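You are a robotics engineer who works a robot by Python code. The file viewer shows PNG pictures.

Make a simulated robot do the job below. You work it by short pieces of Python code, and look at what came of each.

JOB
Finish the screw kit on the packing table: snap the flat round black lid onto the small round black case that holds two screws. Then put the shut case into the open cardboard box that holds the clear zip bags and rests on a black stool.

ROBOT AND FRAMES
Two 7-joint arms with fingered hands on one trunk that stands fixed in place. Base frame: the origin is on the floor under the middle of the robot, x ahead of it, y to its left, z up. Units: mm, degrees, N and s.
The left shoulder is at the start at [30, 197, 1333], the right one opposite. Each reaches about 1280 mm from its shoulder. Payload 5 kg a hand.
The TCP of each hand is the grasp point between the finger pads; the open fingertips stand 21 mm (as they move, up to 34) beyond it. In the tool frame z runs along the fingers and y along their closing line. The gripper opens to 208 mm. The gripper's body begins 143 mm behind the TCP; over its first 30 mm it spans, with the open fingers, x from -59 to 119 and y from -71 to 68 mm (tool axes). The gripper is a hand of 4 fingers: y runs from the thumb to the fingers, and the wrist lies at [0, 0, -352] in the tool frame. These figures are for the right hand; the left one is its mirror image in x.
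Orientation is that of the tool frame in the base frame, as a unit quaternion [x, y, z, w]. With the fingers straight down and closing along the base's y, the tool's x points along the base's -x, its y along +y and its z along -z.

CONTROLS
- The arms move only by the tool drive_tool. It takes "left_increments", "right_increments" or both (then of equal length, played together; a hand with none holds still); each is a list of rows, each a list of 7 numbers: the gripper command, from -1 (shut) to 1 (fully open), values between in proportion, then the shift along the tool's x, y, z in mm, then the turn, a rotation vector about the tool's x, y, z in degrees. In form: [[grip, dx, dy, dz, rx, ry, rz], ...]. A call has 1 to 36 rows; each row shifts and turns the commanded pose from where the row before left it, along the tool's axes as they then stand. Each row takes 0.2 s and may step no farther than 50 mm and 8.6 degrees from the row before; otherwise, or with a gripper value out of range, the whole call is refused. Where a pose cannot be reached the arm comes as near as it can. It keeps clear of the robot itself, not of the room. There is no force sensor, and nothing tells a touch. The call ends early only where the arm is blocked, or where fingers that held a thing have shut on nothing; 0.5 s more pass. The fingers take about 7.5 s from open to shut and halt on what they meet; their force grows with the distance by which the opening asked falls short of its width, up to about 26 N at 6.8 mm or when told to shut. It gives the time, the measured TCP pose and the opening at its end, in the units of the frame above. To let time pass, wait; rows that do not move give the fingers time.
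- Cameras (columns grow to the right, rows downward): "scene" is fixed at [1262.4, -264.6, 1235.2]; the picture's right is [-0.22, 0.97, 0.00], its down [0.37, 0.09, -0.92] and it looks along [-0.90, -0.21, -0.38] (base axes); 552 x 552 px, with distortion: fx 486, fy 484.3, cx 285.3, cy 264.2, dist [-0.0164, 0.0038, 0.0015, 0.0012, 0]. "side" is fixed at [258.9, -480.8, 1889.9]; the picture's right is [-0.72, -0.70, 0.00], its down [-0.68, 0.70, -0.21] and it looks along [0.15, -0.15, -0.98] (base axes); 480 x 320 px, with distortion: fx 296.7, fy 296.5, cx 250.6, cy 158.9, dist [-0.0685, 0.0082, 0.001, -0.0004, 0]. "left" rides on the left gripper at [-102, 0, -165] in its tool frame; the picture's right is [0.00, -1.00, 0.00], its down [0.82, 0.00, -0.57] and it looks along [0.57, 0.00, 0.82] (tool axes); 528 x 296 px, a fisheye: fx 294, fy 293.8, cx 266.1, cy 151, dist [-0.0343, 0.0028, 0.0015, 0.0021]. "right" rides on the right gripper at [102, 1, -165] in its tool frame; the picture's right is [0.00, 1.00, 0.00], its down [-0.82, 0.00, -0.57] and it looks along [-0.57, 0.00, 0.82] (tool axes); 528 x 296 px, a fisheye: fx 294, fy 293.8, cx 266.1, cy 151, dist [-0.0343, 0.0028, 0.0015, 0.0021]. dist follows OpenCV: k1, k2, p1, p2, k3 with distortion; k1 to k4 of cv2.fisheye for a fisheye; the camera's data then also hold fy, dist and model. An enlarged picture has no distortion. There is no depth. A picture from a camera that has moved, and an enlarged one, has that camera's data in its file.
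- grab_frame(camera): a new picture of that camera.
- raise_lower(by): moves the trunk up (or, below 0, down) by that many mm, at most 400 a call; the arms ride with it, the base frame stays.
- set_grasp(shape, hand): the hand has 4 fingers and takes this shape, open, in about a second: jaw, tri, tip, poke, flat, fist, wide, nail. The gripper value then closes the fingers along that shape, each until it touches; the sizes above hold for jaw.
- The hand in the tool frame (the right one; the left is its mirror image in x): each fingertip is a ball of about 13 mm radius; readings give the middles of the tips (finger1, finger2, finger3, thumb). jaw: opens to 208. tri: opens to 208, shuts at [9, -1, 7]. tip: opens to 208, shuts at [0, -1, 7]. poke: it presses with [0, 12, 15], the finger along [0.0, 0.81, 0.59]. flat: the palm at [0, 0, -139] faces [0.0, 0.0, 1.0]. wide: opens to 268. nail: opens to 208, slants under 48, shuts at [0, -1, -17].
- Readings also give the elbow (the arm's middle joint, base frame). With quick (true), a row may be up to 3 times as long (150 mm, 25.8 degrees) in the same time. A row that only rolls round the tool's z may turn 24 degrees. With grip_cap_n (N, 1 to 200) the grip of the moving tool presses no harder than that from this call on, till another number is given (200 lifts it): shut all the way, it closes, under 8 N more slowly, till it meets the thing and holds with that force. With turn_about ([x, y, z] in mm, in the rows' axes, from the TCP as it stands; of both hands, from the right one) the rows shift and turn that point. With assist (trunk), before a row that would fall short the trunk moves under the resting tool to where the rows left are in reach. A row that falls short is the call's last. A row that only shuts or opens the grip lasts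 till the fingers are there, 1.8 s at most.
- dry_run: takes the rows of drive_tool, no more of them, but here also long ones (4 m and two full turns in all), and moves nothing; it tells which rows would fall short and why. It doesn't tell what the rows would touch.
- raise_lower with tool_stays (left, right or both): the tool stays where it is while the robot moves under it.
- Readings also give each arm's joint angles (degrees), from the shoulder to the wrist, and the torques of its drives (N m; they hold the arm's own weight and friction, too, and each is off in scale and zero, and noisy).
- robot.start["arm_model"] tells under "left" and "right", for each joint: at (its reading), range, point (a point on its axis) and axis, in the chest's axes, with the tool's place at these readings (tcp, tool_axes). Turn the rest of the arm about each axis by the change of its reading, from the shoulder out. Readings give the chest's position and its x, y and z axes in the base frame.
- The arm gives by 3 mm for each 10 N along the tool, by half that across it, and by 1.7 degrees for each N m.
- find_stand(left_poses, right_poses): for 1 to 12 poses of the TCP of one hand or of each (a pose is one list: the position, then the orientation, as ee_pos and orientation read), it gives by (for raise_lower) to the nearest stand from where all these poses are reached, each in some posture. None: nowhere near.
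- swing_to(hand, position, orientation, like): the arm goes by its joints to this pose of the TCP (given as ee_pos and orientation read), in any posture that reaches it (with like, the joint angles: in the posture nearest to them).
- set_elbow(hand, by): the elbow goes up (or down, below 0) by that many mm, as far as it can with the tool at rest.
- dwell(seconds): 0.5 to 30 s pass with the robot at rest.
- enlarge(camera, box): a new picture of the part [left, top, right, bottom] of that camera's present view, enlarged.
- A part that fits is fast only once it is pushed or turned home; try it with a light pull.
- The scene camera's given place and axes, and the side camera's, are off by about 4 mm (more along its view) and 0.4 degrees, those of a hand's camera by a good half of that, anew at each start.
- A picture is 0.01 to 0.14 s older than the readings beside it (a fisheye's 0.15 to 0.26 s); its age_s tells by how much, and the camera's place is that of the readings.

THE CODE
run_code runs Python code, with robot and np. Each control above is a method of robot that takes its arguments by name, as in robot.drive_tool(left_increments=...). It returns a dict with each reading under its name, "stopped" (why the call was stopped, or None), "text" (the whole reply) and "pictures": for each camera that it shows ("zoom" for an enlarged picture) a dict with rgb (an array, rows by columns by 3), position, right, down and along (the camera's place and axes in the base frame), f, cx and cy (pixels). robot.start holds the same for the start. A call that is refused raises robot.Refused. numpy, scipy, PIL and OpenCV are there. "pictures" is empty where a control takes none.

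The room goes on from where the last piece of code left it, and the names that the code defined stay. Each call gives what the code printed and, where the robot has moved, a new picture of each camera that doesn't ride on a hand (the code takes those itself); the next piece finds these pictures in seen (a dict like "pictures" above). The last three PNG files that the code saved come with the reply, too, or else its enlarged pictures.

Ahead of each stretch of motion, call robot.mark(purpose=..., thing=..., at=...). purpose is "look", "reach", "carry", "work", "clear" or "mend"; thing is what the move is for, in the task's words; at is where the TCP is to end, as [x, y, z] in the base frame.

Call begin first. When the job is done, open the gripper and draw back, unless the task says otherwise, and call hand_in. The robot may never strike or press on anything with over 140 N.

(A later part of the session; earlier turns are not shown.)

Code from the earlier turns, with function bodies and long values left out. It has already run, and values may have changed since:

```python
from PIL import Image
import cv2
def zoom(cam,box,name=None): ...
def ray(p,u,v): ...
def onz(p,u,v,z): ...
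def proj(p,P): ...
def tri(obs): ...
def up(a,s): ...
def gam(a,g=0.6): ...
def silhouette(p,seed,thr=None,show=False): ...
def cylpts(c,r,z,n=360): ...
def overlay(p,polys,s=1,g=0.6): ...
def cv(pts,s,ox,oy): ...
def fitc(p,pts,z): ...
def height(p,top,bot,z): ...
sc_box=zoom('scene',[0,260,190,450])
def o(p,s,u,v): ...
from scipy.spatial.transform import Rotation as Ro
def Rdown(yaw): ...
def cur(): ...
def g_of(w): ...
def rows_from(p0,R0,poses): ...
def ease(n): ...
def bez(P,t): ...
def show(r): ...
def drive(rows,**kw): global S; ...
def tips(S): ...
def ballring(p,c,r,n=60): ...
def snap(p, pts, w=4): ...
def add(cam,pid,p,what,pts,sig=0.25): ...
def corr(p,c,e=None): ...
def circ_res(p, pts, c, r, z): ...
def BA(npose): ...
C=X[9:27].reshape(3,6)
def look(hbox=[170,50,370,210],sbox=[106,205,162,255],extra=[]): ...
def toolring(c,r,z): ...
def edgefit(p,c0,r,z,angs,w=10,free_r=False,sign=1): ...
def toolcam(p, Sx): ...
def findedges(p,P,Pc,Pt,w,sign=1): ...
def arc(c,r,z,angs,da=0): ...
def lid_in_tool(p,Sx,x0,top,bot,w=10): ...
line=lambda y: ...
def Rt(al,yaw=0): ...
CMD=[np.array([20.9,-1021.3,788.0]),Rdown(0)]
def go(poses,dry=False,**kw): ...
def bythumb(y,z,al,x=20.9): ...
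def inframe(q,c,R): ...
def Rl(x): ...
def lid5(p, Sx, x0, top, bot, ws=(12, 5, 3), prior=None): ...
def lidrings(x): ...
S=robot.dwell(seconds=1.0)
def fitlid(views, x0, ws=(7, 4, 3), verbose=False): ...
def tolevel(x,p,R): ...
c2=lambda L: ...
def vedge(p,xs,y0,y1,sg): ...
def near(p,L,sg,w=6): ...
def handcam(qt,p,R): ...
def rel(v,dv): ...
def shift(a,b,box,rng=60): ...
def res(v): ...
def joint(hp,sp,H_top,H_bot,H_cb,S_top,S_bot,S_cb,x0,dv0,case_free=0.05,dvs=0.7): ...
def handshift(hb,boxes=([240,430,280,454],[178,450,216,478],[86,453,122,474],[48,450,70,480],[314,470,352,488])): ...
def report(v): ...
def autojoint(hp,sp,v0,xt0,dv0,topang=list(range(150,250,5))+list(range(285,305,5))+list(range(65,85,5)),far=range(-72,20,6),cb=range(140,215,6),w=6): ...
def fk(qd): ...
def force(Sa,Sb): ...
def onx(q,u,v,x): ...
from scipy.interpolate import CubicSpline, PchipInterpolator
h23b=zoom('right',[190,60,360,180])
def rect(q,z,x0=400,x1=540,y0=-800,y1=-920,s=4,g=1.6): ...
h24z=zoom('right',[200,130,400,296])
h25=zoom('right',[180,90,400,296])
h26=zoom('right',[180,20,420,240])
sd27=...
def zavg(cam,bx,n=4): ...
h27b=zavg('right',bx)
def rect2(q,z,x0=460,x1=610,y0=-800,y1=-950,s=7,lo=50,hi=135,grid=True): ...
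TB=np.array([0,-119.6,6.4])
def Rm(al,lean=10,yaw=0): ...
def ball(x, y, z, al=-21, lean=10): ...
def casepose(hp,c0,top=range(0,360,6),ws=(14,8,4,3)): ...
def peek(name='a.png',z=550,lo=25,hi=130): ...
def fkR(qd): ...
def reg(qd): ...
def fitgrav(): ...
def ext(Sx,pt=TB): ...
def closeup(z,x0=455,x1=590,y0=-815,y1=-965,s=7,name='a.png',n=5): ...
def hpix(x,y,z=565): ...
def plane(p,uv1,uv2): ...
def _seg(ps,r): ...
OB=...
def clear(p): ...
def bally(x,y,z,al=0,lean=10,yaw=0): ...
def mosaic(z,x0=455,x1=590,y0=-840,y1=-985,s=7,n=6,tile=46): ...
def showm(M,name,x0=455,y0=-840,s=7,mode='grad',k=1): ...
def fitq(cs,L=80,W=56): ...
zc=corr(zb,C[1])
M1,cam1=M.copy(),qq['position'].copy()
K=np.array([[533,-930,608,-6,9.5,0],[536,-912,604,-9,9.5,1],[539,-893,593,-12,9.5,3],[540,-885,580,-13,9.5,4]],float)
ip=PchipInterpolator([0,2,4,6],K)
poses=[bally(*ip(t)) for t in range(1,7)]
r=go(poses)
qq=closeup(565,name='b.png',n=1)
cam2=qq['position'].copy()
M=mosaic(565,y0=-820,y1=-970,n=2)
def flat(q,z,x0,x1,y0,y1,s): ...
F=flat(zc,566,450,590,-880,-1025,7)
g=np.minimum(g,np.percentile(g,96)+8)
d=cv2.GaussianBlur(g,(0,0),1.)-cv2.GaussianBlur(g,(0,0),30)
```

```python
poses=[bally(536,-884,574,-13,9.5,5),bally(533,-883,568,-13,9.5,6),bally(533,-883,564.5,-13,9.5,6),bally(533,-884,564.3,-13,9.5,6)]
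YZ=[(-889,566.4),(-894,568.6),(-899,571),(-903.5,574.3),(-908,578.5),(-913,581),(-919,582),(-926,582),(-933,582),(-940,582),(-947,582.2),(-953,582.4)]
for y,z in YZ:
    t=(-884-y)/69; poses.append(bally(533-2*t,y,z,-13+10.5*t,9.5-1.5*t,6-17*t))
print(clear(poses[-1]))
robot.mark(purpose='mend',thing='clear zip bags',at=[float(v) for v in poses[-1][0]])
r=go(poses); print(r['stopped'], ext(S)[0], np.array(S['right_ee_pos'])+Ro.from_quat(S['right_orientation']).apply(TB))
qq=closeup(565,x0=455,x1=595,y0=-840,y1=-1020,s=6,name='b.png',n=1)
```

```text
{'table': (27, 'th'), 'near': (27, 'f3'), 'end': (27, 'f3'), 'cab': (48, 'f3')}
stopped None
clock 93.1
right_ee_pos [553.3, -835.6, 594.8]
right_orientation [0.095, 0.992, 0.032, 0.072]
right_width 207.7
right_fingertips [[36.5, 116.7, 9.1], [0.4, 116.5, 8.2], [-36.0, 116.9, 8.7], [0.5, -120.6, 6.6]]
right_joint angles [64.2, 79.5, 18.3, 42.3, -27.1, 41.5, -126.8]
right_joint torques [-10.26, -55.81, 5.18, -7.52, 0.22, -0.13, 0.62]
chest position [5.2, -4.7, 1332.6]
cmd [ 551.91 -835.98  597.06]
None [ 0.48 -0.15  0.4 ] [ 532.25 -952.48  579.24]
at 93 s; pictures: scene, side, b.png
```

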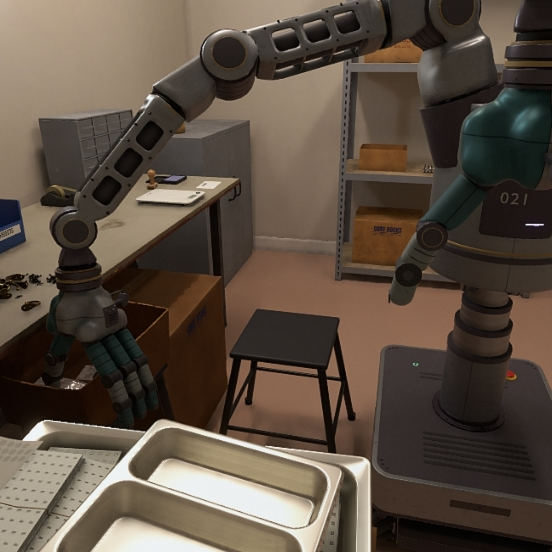

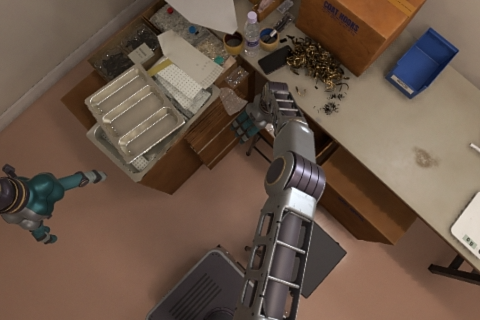

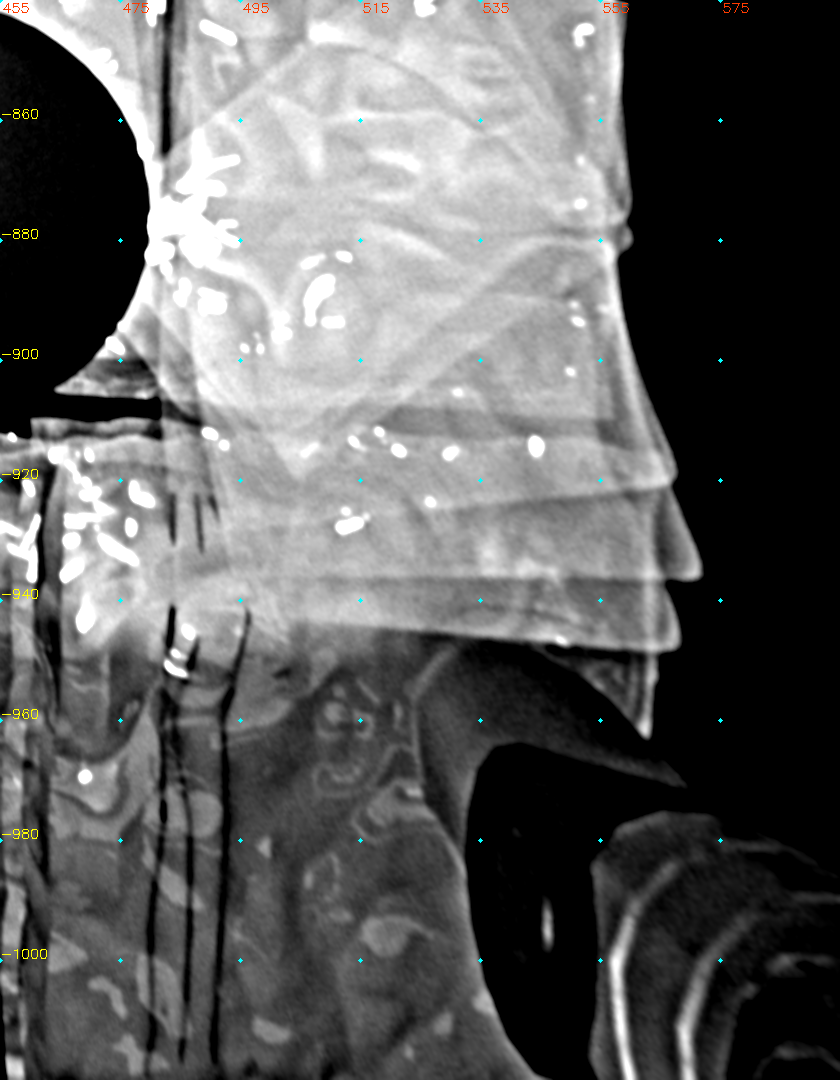

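```python
K=np.array([[531,-953,582.4,-2.5,8,-11],[531,-951,596,-3,8,-9],[531.5,-925,599,-8,9,-2],[532,-896,588,-12,9.5,5],[532,-891,572,-12.5,9.5,6],[532,-891,563,-12.5,9.5,6],[532,-891,561,-12.5,9.5,6]],float)
ip=PchipInterpolator([0,1.5,3.5,5.5,7,8,9],K); poses=[bally(*ip(t)) for t in range(1,10)]
YZ=[(-892,560.9),(-897,561),(-900.3,562.3),(-900.8,566),(-902,570.5),(-905,575.3),(-909.5,579.1),(-915,581),(-921,581.3),(-928,581.4),(-935,581.7),(-942,582.1),(-949,582.5),(-955,582.8)]
for i,(y,z) in enumerate(YZ):
    t=(-892-y)/63; poses.append(bally(532-2*t,y,z,-12.5+10*t,9.5-1.5*t,6-17*t))
print(clear(poses[-1]))
robot.mark(purpose='mend',thing='clear zip bags',at=[float(v) for v in poses[-1][0]])
r=go(poses); print(r['stopped'], ext(S)[0], np.array(S['right_ee_pos'])+Ro.from_quat(S['right_orientation']).apply(TB))
qq=closeup(565,x0=455,x1=595,y0=-840,y1=-1020,s=6,name='b.png',n=1)
```

```text
{'table': (25, 'th'), 'near': (26, 'f3'), 'end': (26, 'f3'), 'cab': (49, 'f3')}
stopped None
clock 98.1
right_ee_pos [552.8, -836.1, 597.0]
right_orientation [0.095, 0.992, 0.033, 0.072]
right_width 207.7
right_fingertips [[36.5, 116.7, 9.1], [0.4, 116.5, 8.2], [-36.0, 116.9, 8.7], [0.5, -120.6, 6.6]]
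right_joint angles [64.2, 79.6, 18.2, 42.0, -26.7, 41.8, -127.2]
right_joint torques [-10.17, -55.25, 5.99, -9.3, 0.09, -0.07, 0.45]
chest position [5.2, -4.7, 1332.6]
cmd [ 550.91 -837.98  597.46]
None [0.23 0.24 0.31] [ 531.77 -952.95  581.21]
at 98 s; pictures: scene, side, b.png
```

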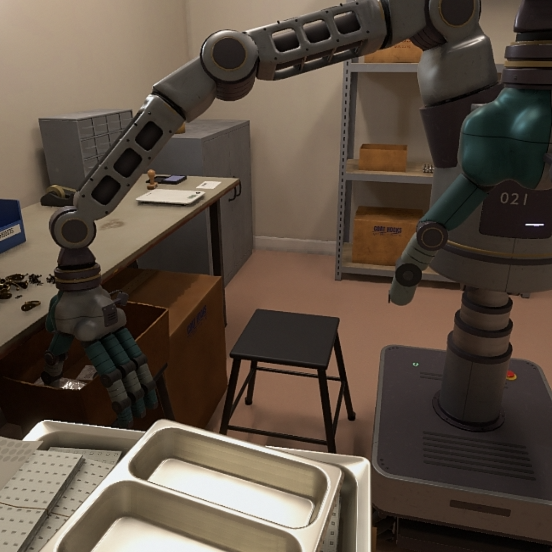

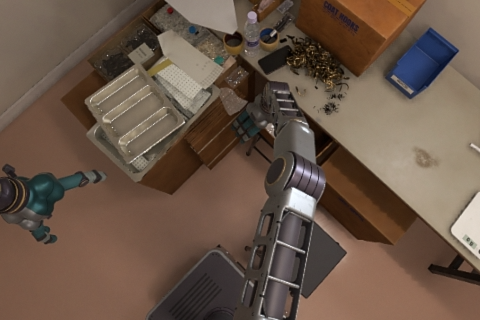

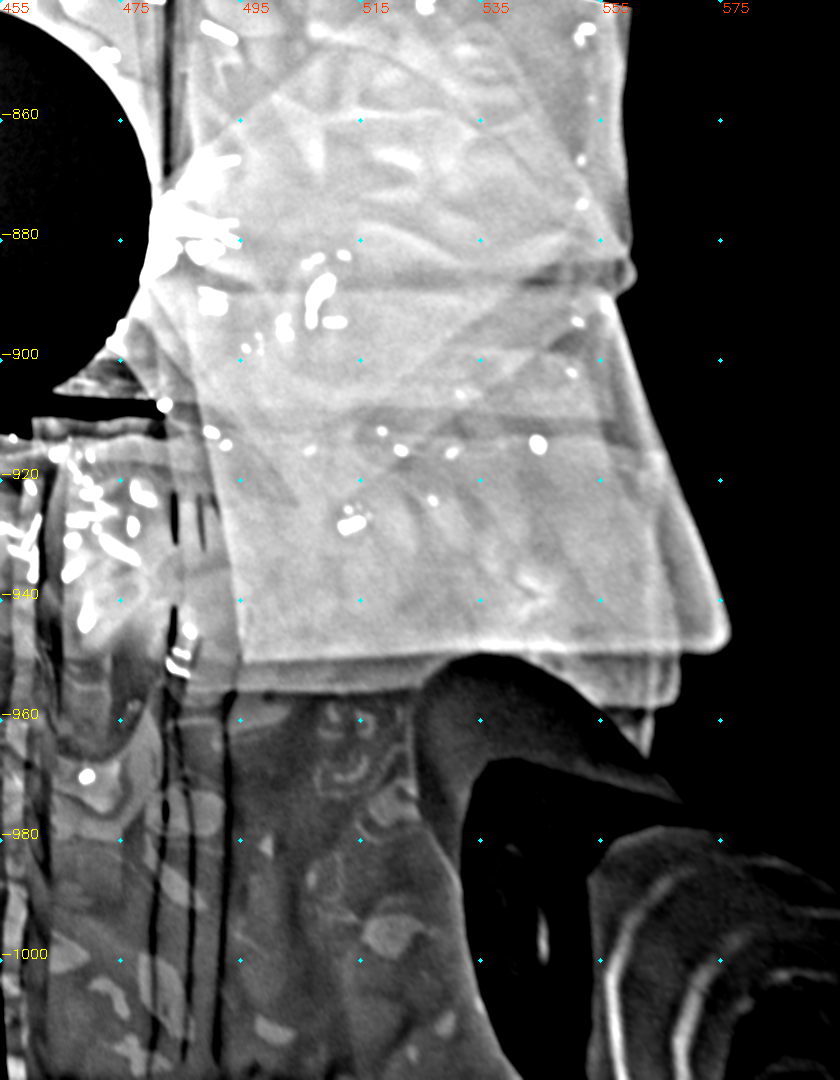

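```python
_=peek(z=565); qq=closeup(565,name='b.png',n=1); print(qq['position'])
s=zavg('scene',[40,355,100,395],3); sc=corr(s,C[0]); Image.fromarray(gam(up(s['rgb'],2),1.0)).save('c.png')
M=mosaic(565,y0=-820,y1=-970,n=2); showm(M,'b.png',y0=-820,mode='int')
```

```text
[ 430.16 -825.48  744.2 ]
at 98 s; pictures: a.png, c.png, b.png
```

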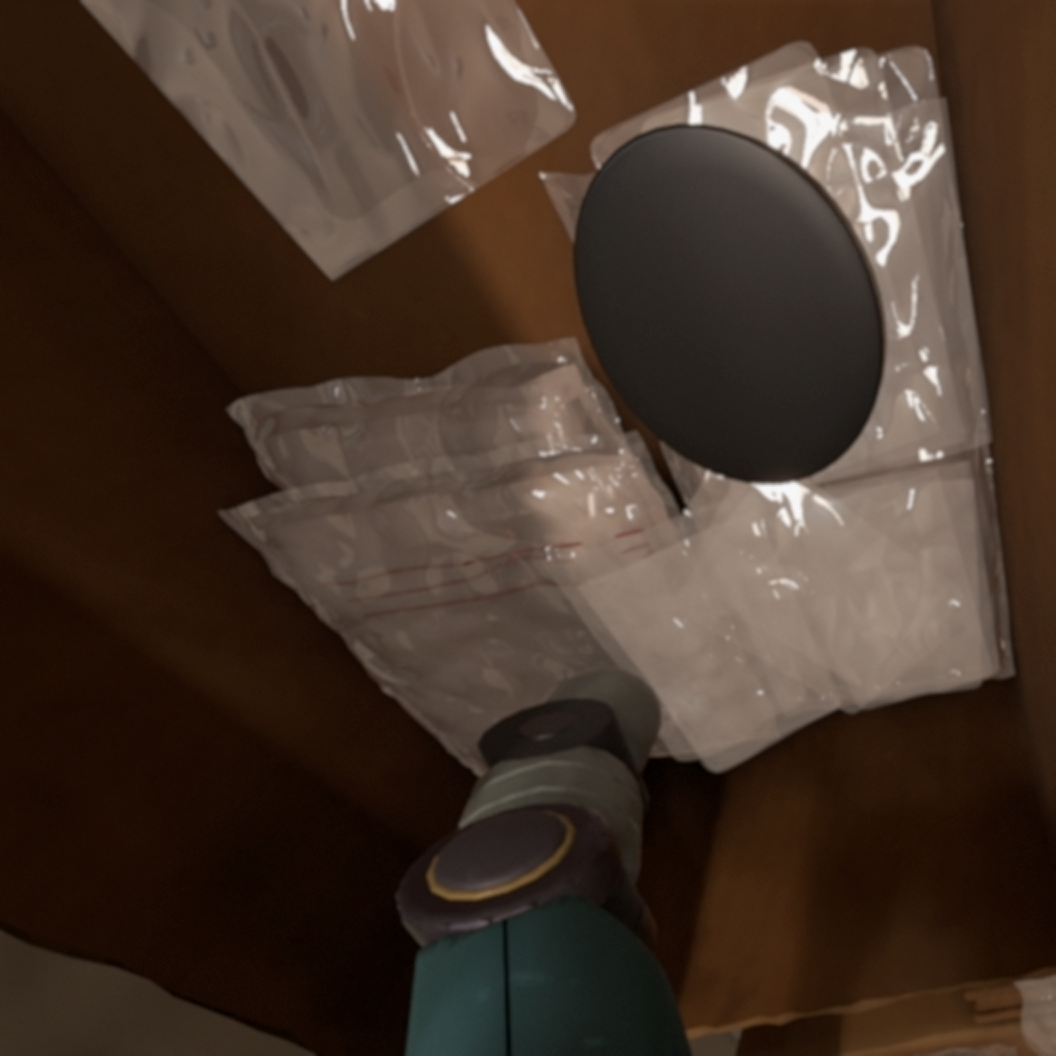

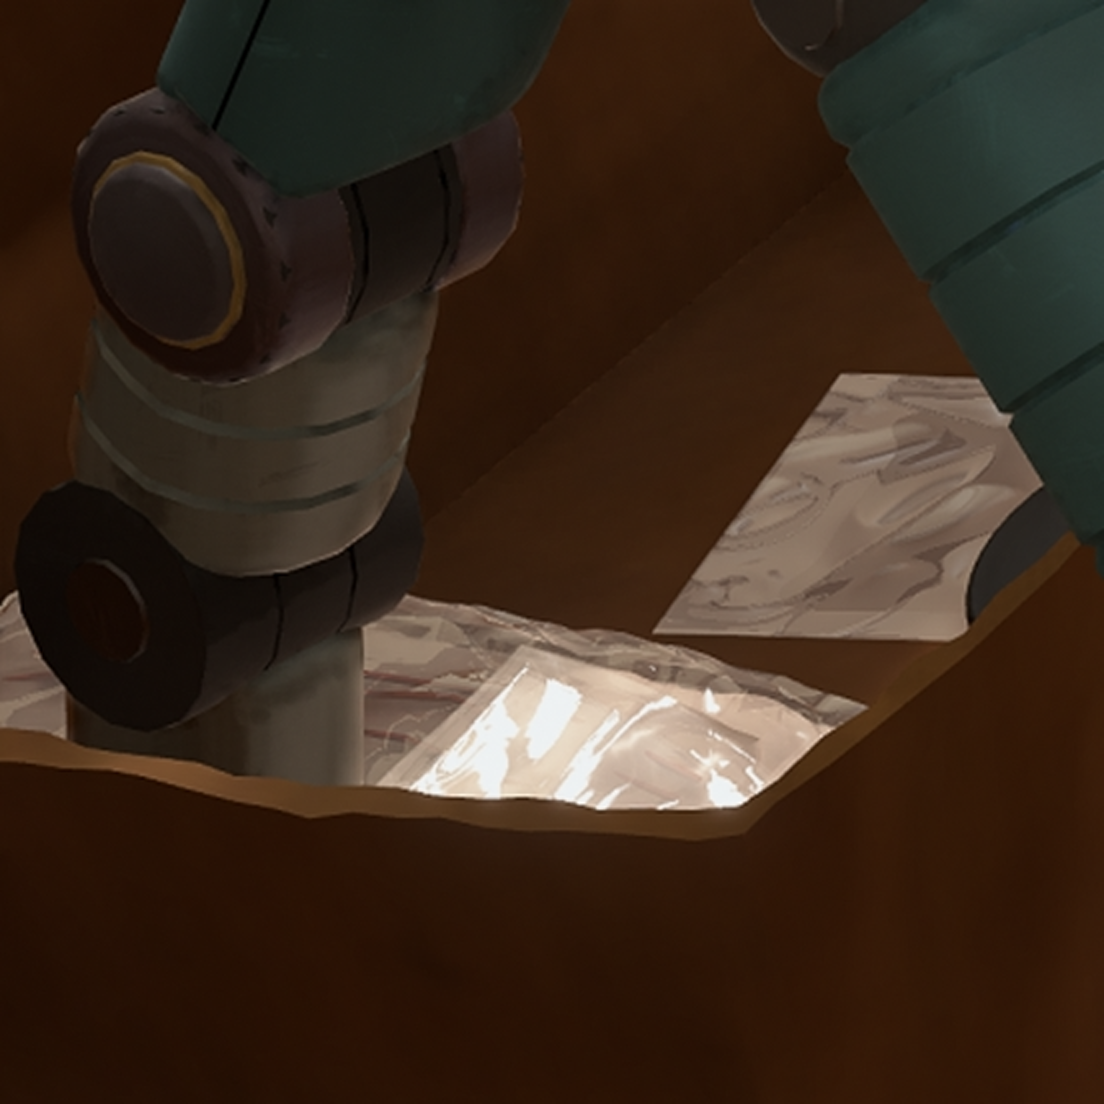

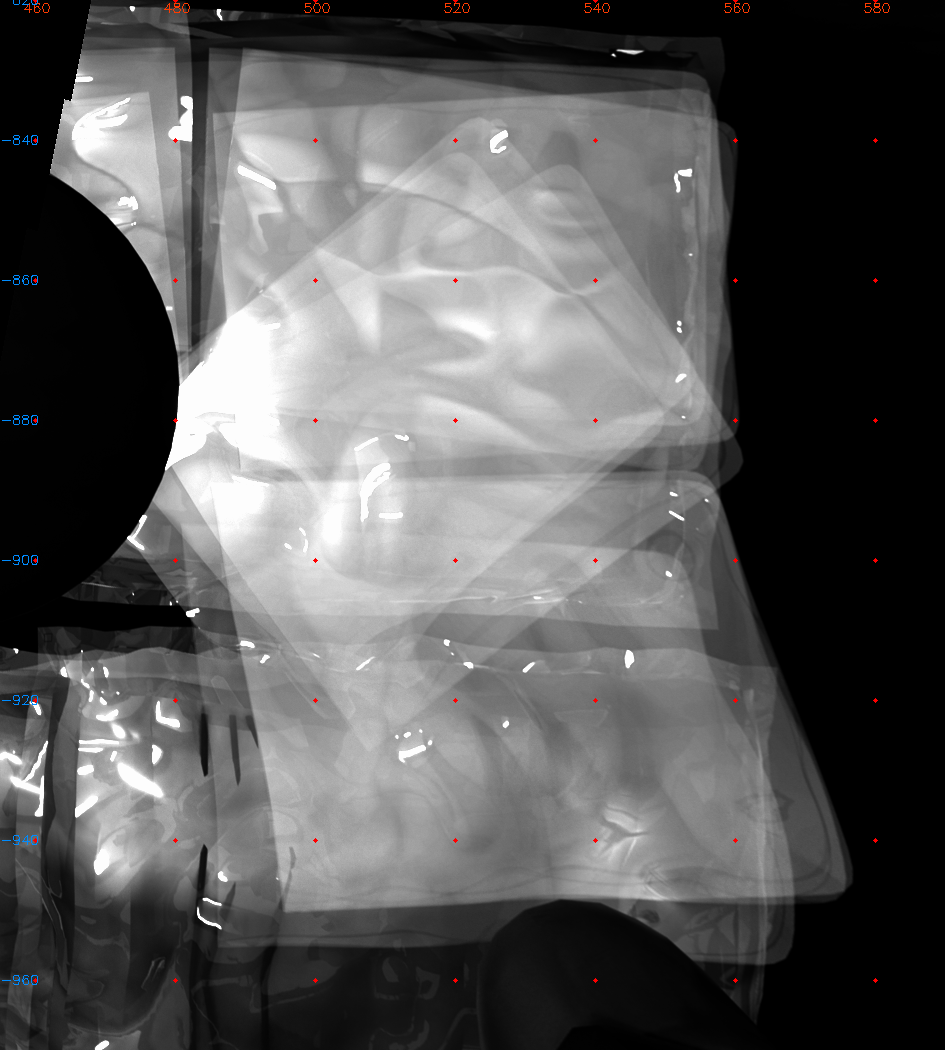

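```python
print(tri([(sc,522/2,648/2),(qq,*hpix(486,-955))]))
K=np.array([[530,-955,582.8,-2.5,8,-11],[530,-954,598,-3,8,-9],[528,-938,602,-5,9,-5],[527,-927,593,-6,9.5,-2],[527,-927,584,-6,9.5,-2],[527,-928,580.5,-6,9.5,-2],[527,-930,579.5,-6,9.5,-2]],float)
ip=PchipInterpolator([0,1.5,3,4.5,6,7,8],K); poses=[bally(*ip(t)) for t in range(1,9)]
for y in (-933.5,-937,-940.5,-944): poses.append(bally(527,y,579.5+(-930-y)*0.02,-6+(-930-y)*0.12,9.5,-2))
robot.mark(purpose='mend',thing='clear zip bags',at=[float(v) for v in poses[-1][0]])
r=go(poses); print(r['stopped'], ext(S)[0], np.array(S['right_ee_pos'])+Ro.from_quat(S['right_orientation']).apply(TB))
qq=closeup(565,x0=455,x1=595,y0=-840,y1=-1020,s=6,name='b.png',n=1)
```

```text
(array([ 483.71, -949.29,  571.26]), [np.float64(0.9723492164654483), np.float64(0.9723492164656364)])
stopped None
clock 100.9
right_ee_pos [528.8, -825.9, 595.0]
right_orientation [0.014, 0.995, 0.039, 0.085]
right_width 207.2
right_fingertips [[36.5, 116.7, 9.1], [0.4, 116.5, 8.2], [-36.0, 116.9, 8.7], [-0.1, -118.7, 5.8]]
right_joint angles [68.4, 77.4, 22.4, 48.7, -30.5, 39.3, -135.9]
right_joint torques [-8.93, -53.5, 7.33, -6.75, 0.26, 0.04, 0.6]
chest position [3.5, -4.9, 1330.6]
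cmd [ 528.55 -825.29  595.64]
None [ 0.32 -0.05  1.26] [ 527.35 -944.61  579.14]
at 101 s; pictures: scene, side, b.png
```

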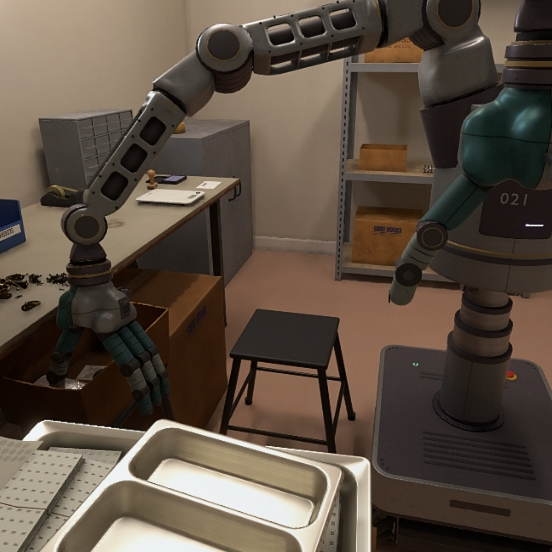

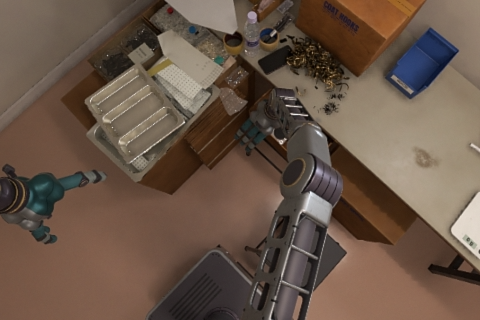

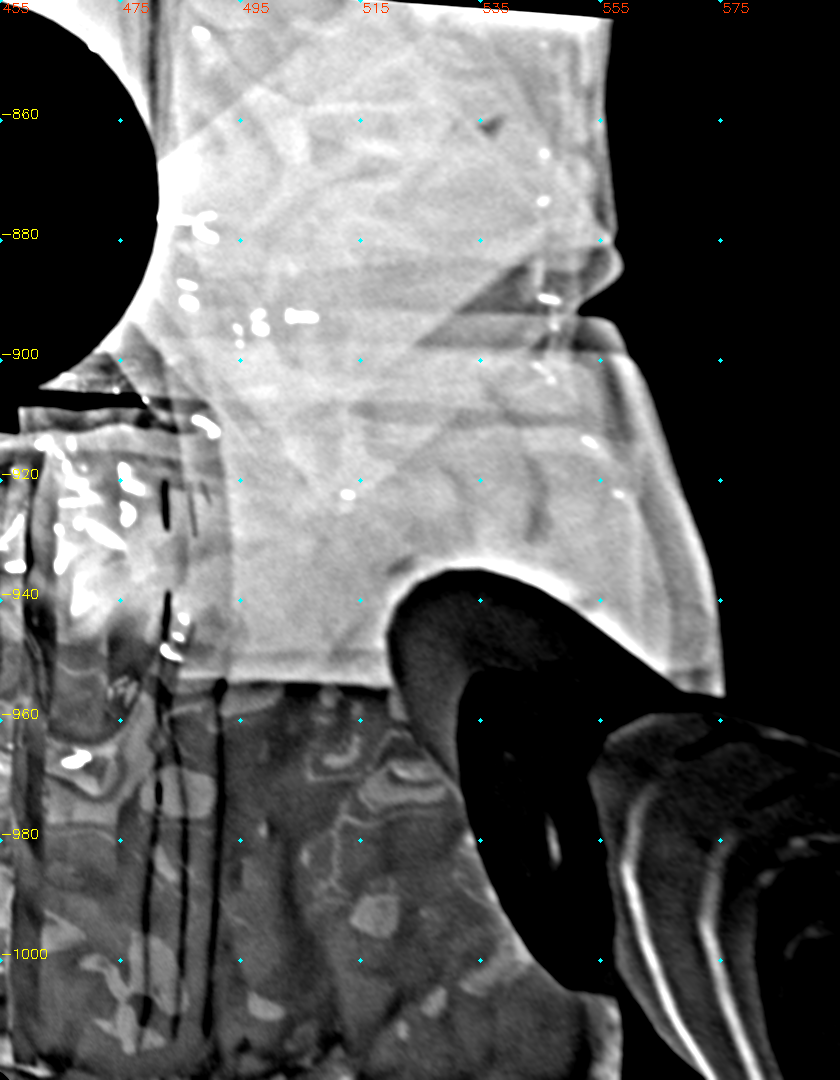

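```python
OB['near']=([252,-812,515],[600,-806,655]); OB['end']=([593,-1050,515],[600,-808,655])
poses=[]
for y in (-948,-953,-958,-963,-968):
    t=(-944-y)/24; poses.append(bally(527-5*t,y,579.3+0.2*t,-4.3+3.8*t,9.5,-2))
print(clear(poses[-1]),clear(bally(522,-966,592,-0.5,9.5,-2)))
robot.mark(purpose='mend',thing='clear zip bags',at=[float(v) for v in poses[-1][0]])
r=go(poses); print(r['stopped'], ext(S)[0], np.array(S['right_ee_pos'])+Ro.from_quat(S['right_orientation']).apply(TB))
qq=closeup(565,x0=455,x1=595,y0=-840,y1=-1020,s=6,name='b.png',n=2)
```

```text
{'table': (21, 'th'), 'near': (20, 'f1'), 'end': (44, 'f3'), 'cab': (91, 'f3')} {'table': (16, 'th'), 'near': (29, 'f1'), 'end': (48, 'f3'), 'cab': (91, 'f3')}
stopped None
clock 102.8
right_ee_pos [526.6, -849.0, 587.1]
right_orientation [0.015, 0.996, 0.005, 0.083]
right_width 207.1
right_fingertips [[36.5, 116.7, 9.1], [0.4, 116.5, 8.2], [-36.0, 116.9, 8.7], [-0.1, -118.7, 5.8]]
right_joint angles [67.7, 77.6, 20.0, 48.5, -32.0, 35.6, -133.9]
right_joint torques [-9.22, -53.99, 6.7, -8.98, 0.18, -0.27, 0.49]
chest position [3.6, -5.1, 1330.5]
cmd [ 524.89 -848.53  587.53]
None [0.2  0.07 0.57] [ 524.18 -968.49  579.3 ]
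at 103 s; pictures: scene, side, b.png
```

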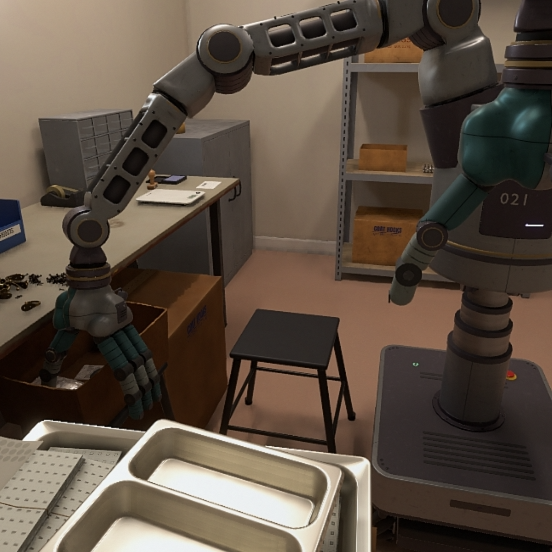

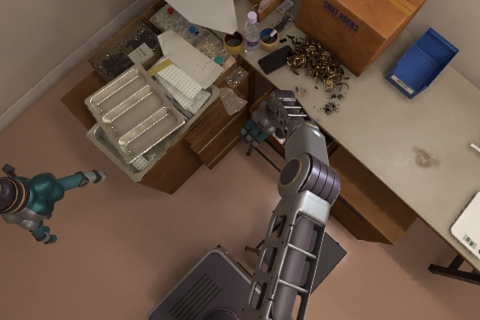

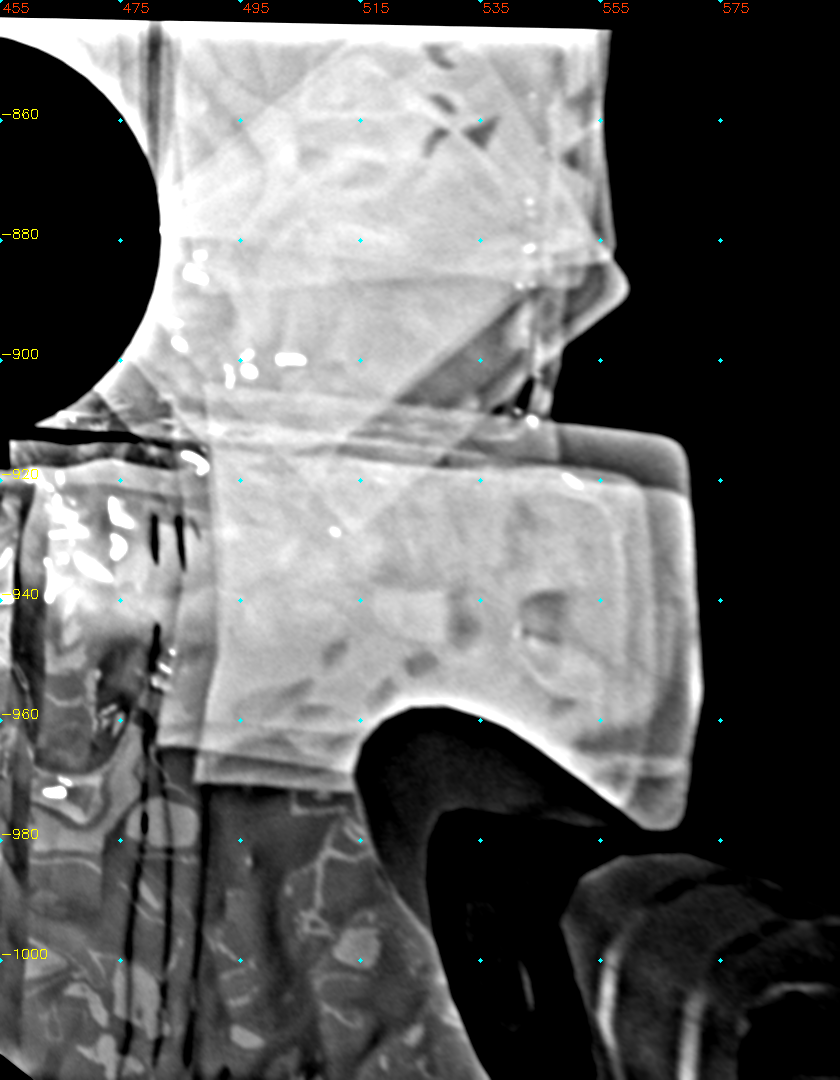

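```python
print(sc_box['f'],sc_box['cx'],sc_box['cy'])
s=zoom('scene',[0,290,190,480]); sc=corr(s,C[0]); s0=corr(sc_box,C[0])
def warp(src,dst):
    H,W=dst['rgb'].shape[:2]; U,V=np.meshgrid(np.arange(0,W,.5),np.arange(0,H,.5)); d=ray(dst,U.ravel(),V.ravel())
    uv=proj(src,src['position']+1000*d).astype(np.float32); return cv2.remap(src['rgb'],uv[:,0].reshape(U.shape),uv[:,1].reshape(U.shape),cv2.INTER_CUBIC)
Image.fromarray(gam(warp(s0,sc),.5)).save('a.png'); Image.fromarray(gam(warp(sc,sc),.5)).save('b.png')
M=mosaic(565,y0=-840,y1=-990,n=2); showm(M,'c.png',y0=-840,mode='int'); print(qq['position'])
```

```text
1395.2 826.0 13.2
[ 399.78 -846.03  731.1 ]
at 103 s; pictures: a.png, b.png, c.png
```

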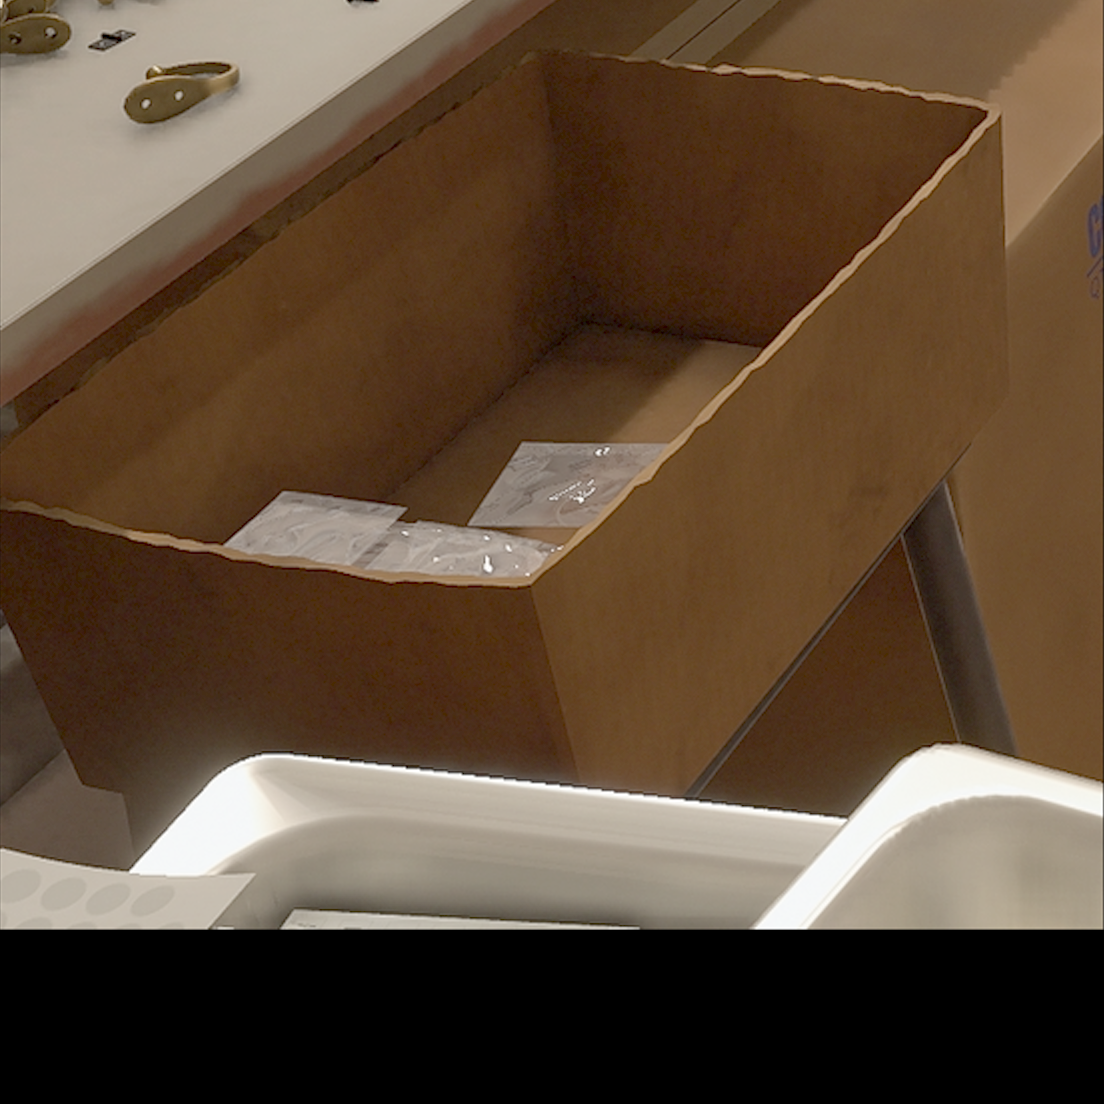

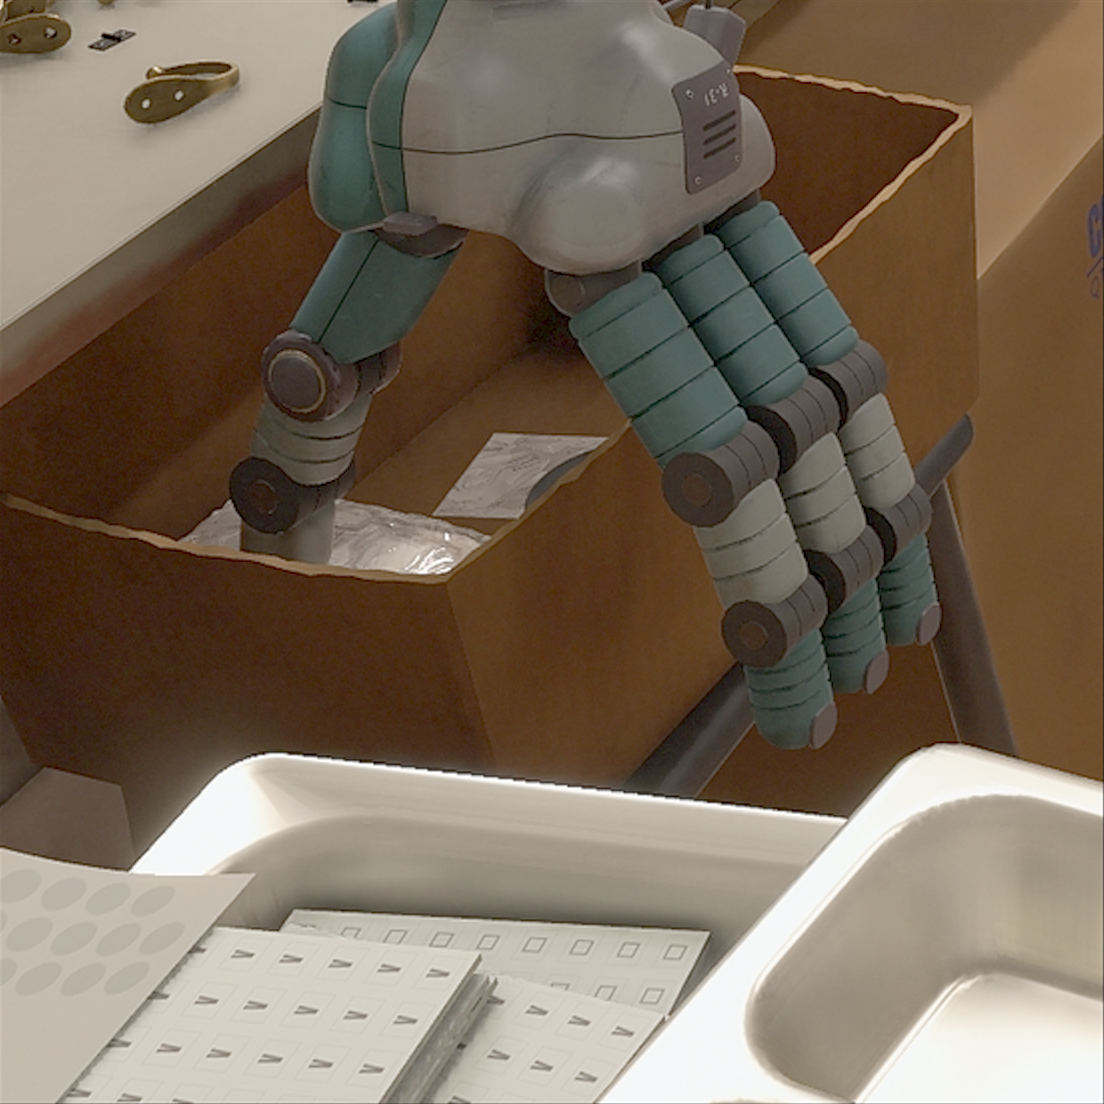

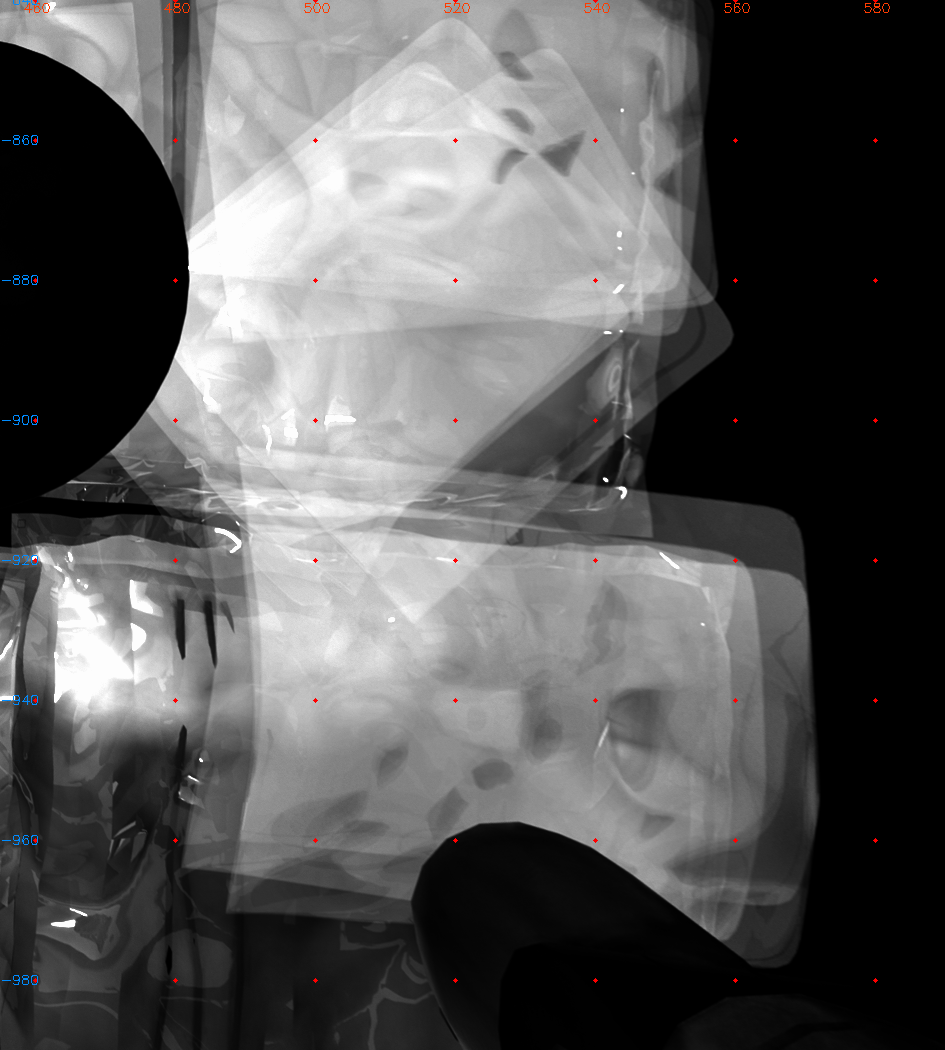

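```python
for nm,a,b,z in (('corner +x',(532,585),(447,581),653),('corner -x',(1000,108),(971,108),653),('floor bag',(522,443),(494,433),521),('floor bag2',(468,525),(433,515),521)):
    A_,B_=onz(sc,a[0]/2,a[1]/2,z),onz(sc,b[0]/2,b[1]/2,z); print(nm,A_,B_,B_-A_)
for nm,uv,z in (('upper far right',(462,7),552),('upper near right',(287,190),552),('upper near left',(487,380),552),('lower far left',(703,237),531),('lower near left',(533,413),531),('low far left',(582,470),531),('low far right',(235,215),531),('low near left',(452,597),531)):
    print(nm,np.round(onz(zc,uv[0]/2,uv[1]/2,z)))
w=zavg('right',[0,0,260,260],2); qw=handcam(toolcam(w,S),CMD[0],CMD[1])
Image.fromarray(rect(qw,552,x0=400,x1=600,y0=-820,y1=-1070,s=4,g=1.0)).save('a.png')
Image.fromarray(rect(zc,552,x0=400,x1=600,y0=-790,y1=-1040,s=4,g=1.6)).save('b.png')
```

```text
corner +x [ 599.73 -800.22  653.  ] [ 604.17 -829.04  653.  ] [  4.44 -28.82   0.  ]
corner -x [ 252.75 -795.07  653.  ] [ 255.63 -807.61  653.  ] [  2.88 -12.54   0.  ]
floor bag [ 362.46 -983.85  521.  ] [  358.44 -1000.43   521.  ] [ -4.02 -16.58   0.  ]
floor bag2 [ 420.48 -971.04  521.  ] [ 417.62 -989.7   521.  ] [ -2.86 -18.66   0.  ]
upper far right [  581. -1010.   552.]
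upper near right [ 577. -900.  552.]
upper near left [ 462. -898.  552.]
lower far left [  443. -1014.   531.]
lower near left [ 441. -907.  531.]
low far left [ 410. -904.  531.]
low far right [ 590. -884.  531.]
low near left [ 412. -827.  531.]
at 103 s; pictures: a.png, b.png
```

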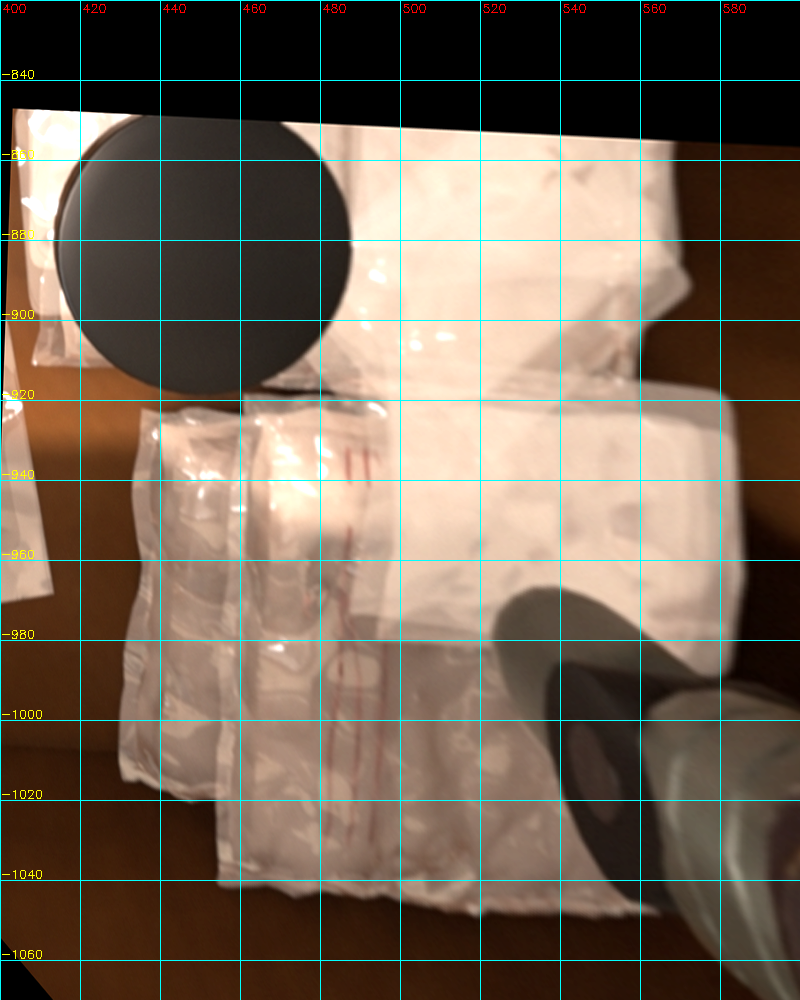

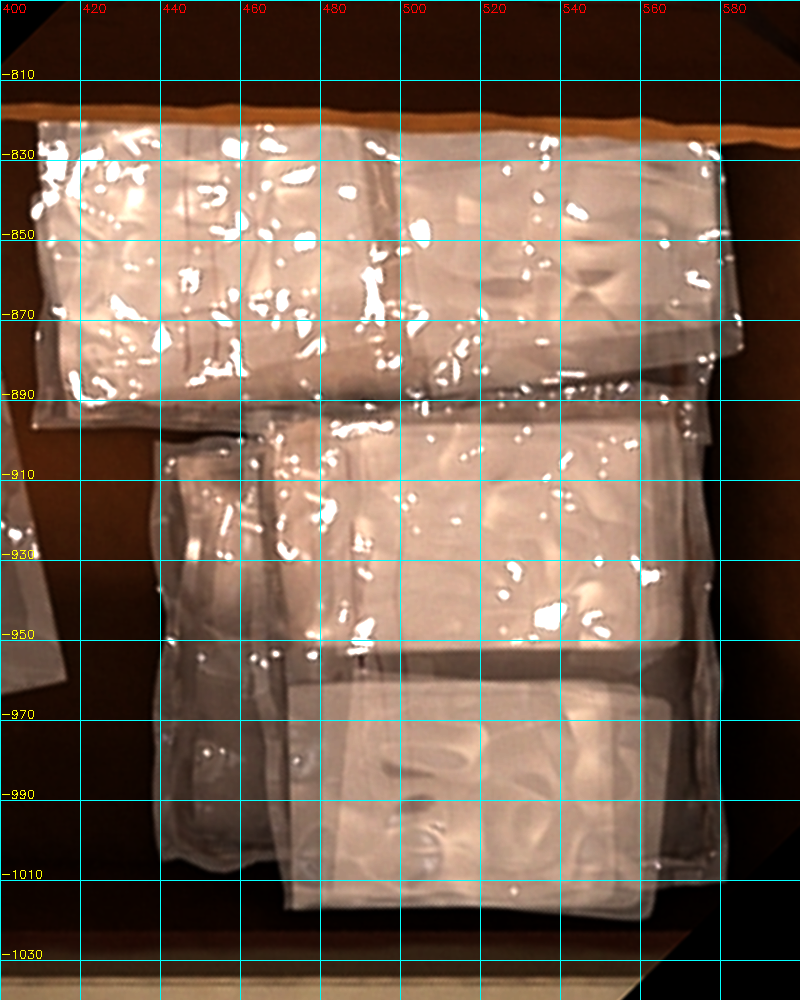

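```python
OB['near']=([252,-830,515],[604,-822,655]); OB['end']=([593,-1060,515],[604,-826,655])
K=np.array([[522,-968,579.5,-0.5,9.5,-2],[522,-967,590,-0.5,9.5,-2],[540,-935,598,-6,9.5,-1],[561,-897,586,-13,9.5,0],[564,-892,570,-14,9.5,0],[564,-893,564.5,-14,9.5,0]],float)
ip=PchipInterpolator([0,1.5,3.5,5.5,7,8],K); poses=[bally(*ip(t)) for t in range(1,9)]
poses+=[bally(x,y,z,-14,9.5,0) for x,y,z in ((562,-897,564.5),(559,-901.5,565),(556,-906,566),(553.5,-909.5,567),(552.5,-911,570),(552,-912,573))]
K=np.array([[552,-912,573,-14,9.5,0],[551,-906,583,-14.5,9.5,0],[527,-876,587,-19,9,0],[504,-856,579,-22,8,0],[501,-854,571,-22,8,0]],float)
ip=PchipInterpolator([0,1.5,3.5,5.5,7],K); poses+=[bally(*ip(t)) for t in range(1,8)]
print([min(clear(p).items(),key=lambda kv:kv[1][0]) for p in poses[::2]], clear(bally(501,-854,559.5,-22,8,0)))
robot.mark(purpose='mend',thing='clear zip bags',at=[float(v) for v in poses[-1][0]])
r=go(poses); print(r['stopped'], ext(S)[0], np.array(S['right_ee_pos'])+Ro.from_quat(S['right_orientation']).apply(TB))
_=peek(z=565); qq=closeup(565,name='b.png',n=1); print(qq['position'])
M=mosaic(565,y0=-830,y1=-990,n=2); showm(M,'b.png',y0=-830,mode='int')
```

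```text
[('table', (17, 'th')), ('table', (24, 'th')), ('end', (16, 'th')), ('end', (10, 'th')), ('end', (12, 'th')), ('end', (18, 'th')), ('end', (22, 'th')), ('end', (22, 'th')), ('near', (34, 'th')), ('near', (10, 'th')), ('near', (5, 'th'))] {'table': (63, 'body'), 'near': (5, 'th'), 'end': (73, 'th'), 'cab': (132, 'f3')}
stopped None
clock 107.5
right_ee_pos [496.1, -744.5, 620.1]
right_orientation [-0.013, 0.979, 0.192, 0.072]
right_width 206.9
right_fingertips [[36.5, 116.7, 9.1], [0.4, 116.5, 8.2], [-36.0, 116.9, 8.7], [-0.3, -119.7, 5.1]]
right_joint angles [72.1, 79.1, 28.8, 45.5, -23.9, 57.9, -146.3]
right_joint torques [-9.31, -53.78, 8.61, -5.22, 1.23, 1.35, 0.54]
chest position [3.5, -5.2, 1330.5]
cmd [ 493.94 -745.51  621.24]
None [-0.45 -0.25 -0.43] [ 503.32 -852.83  569.53]
[ 374.23 -805.88  756.5 ]
at 107 s; pictures: scene, side, a.png, c.png, b.png
```

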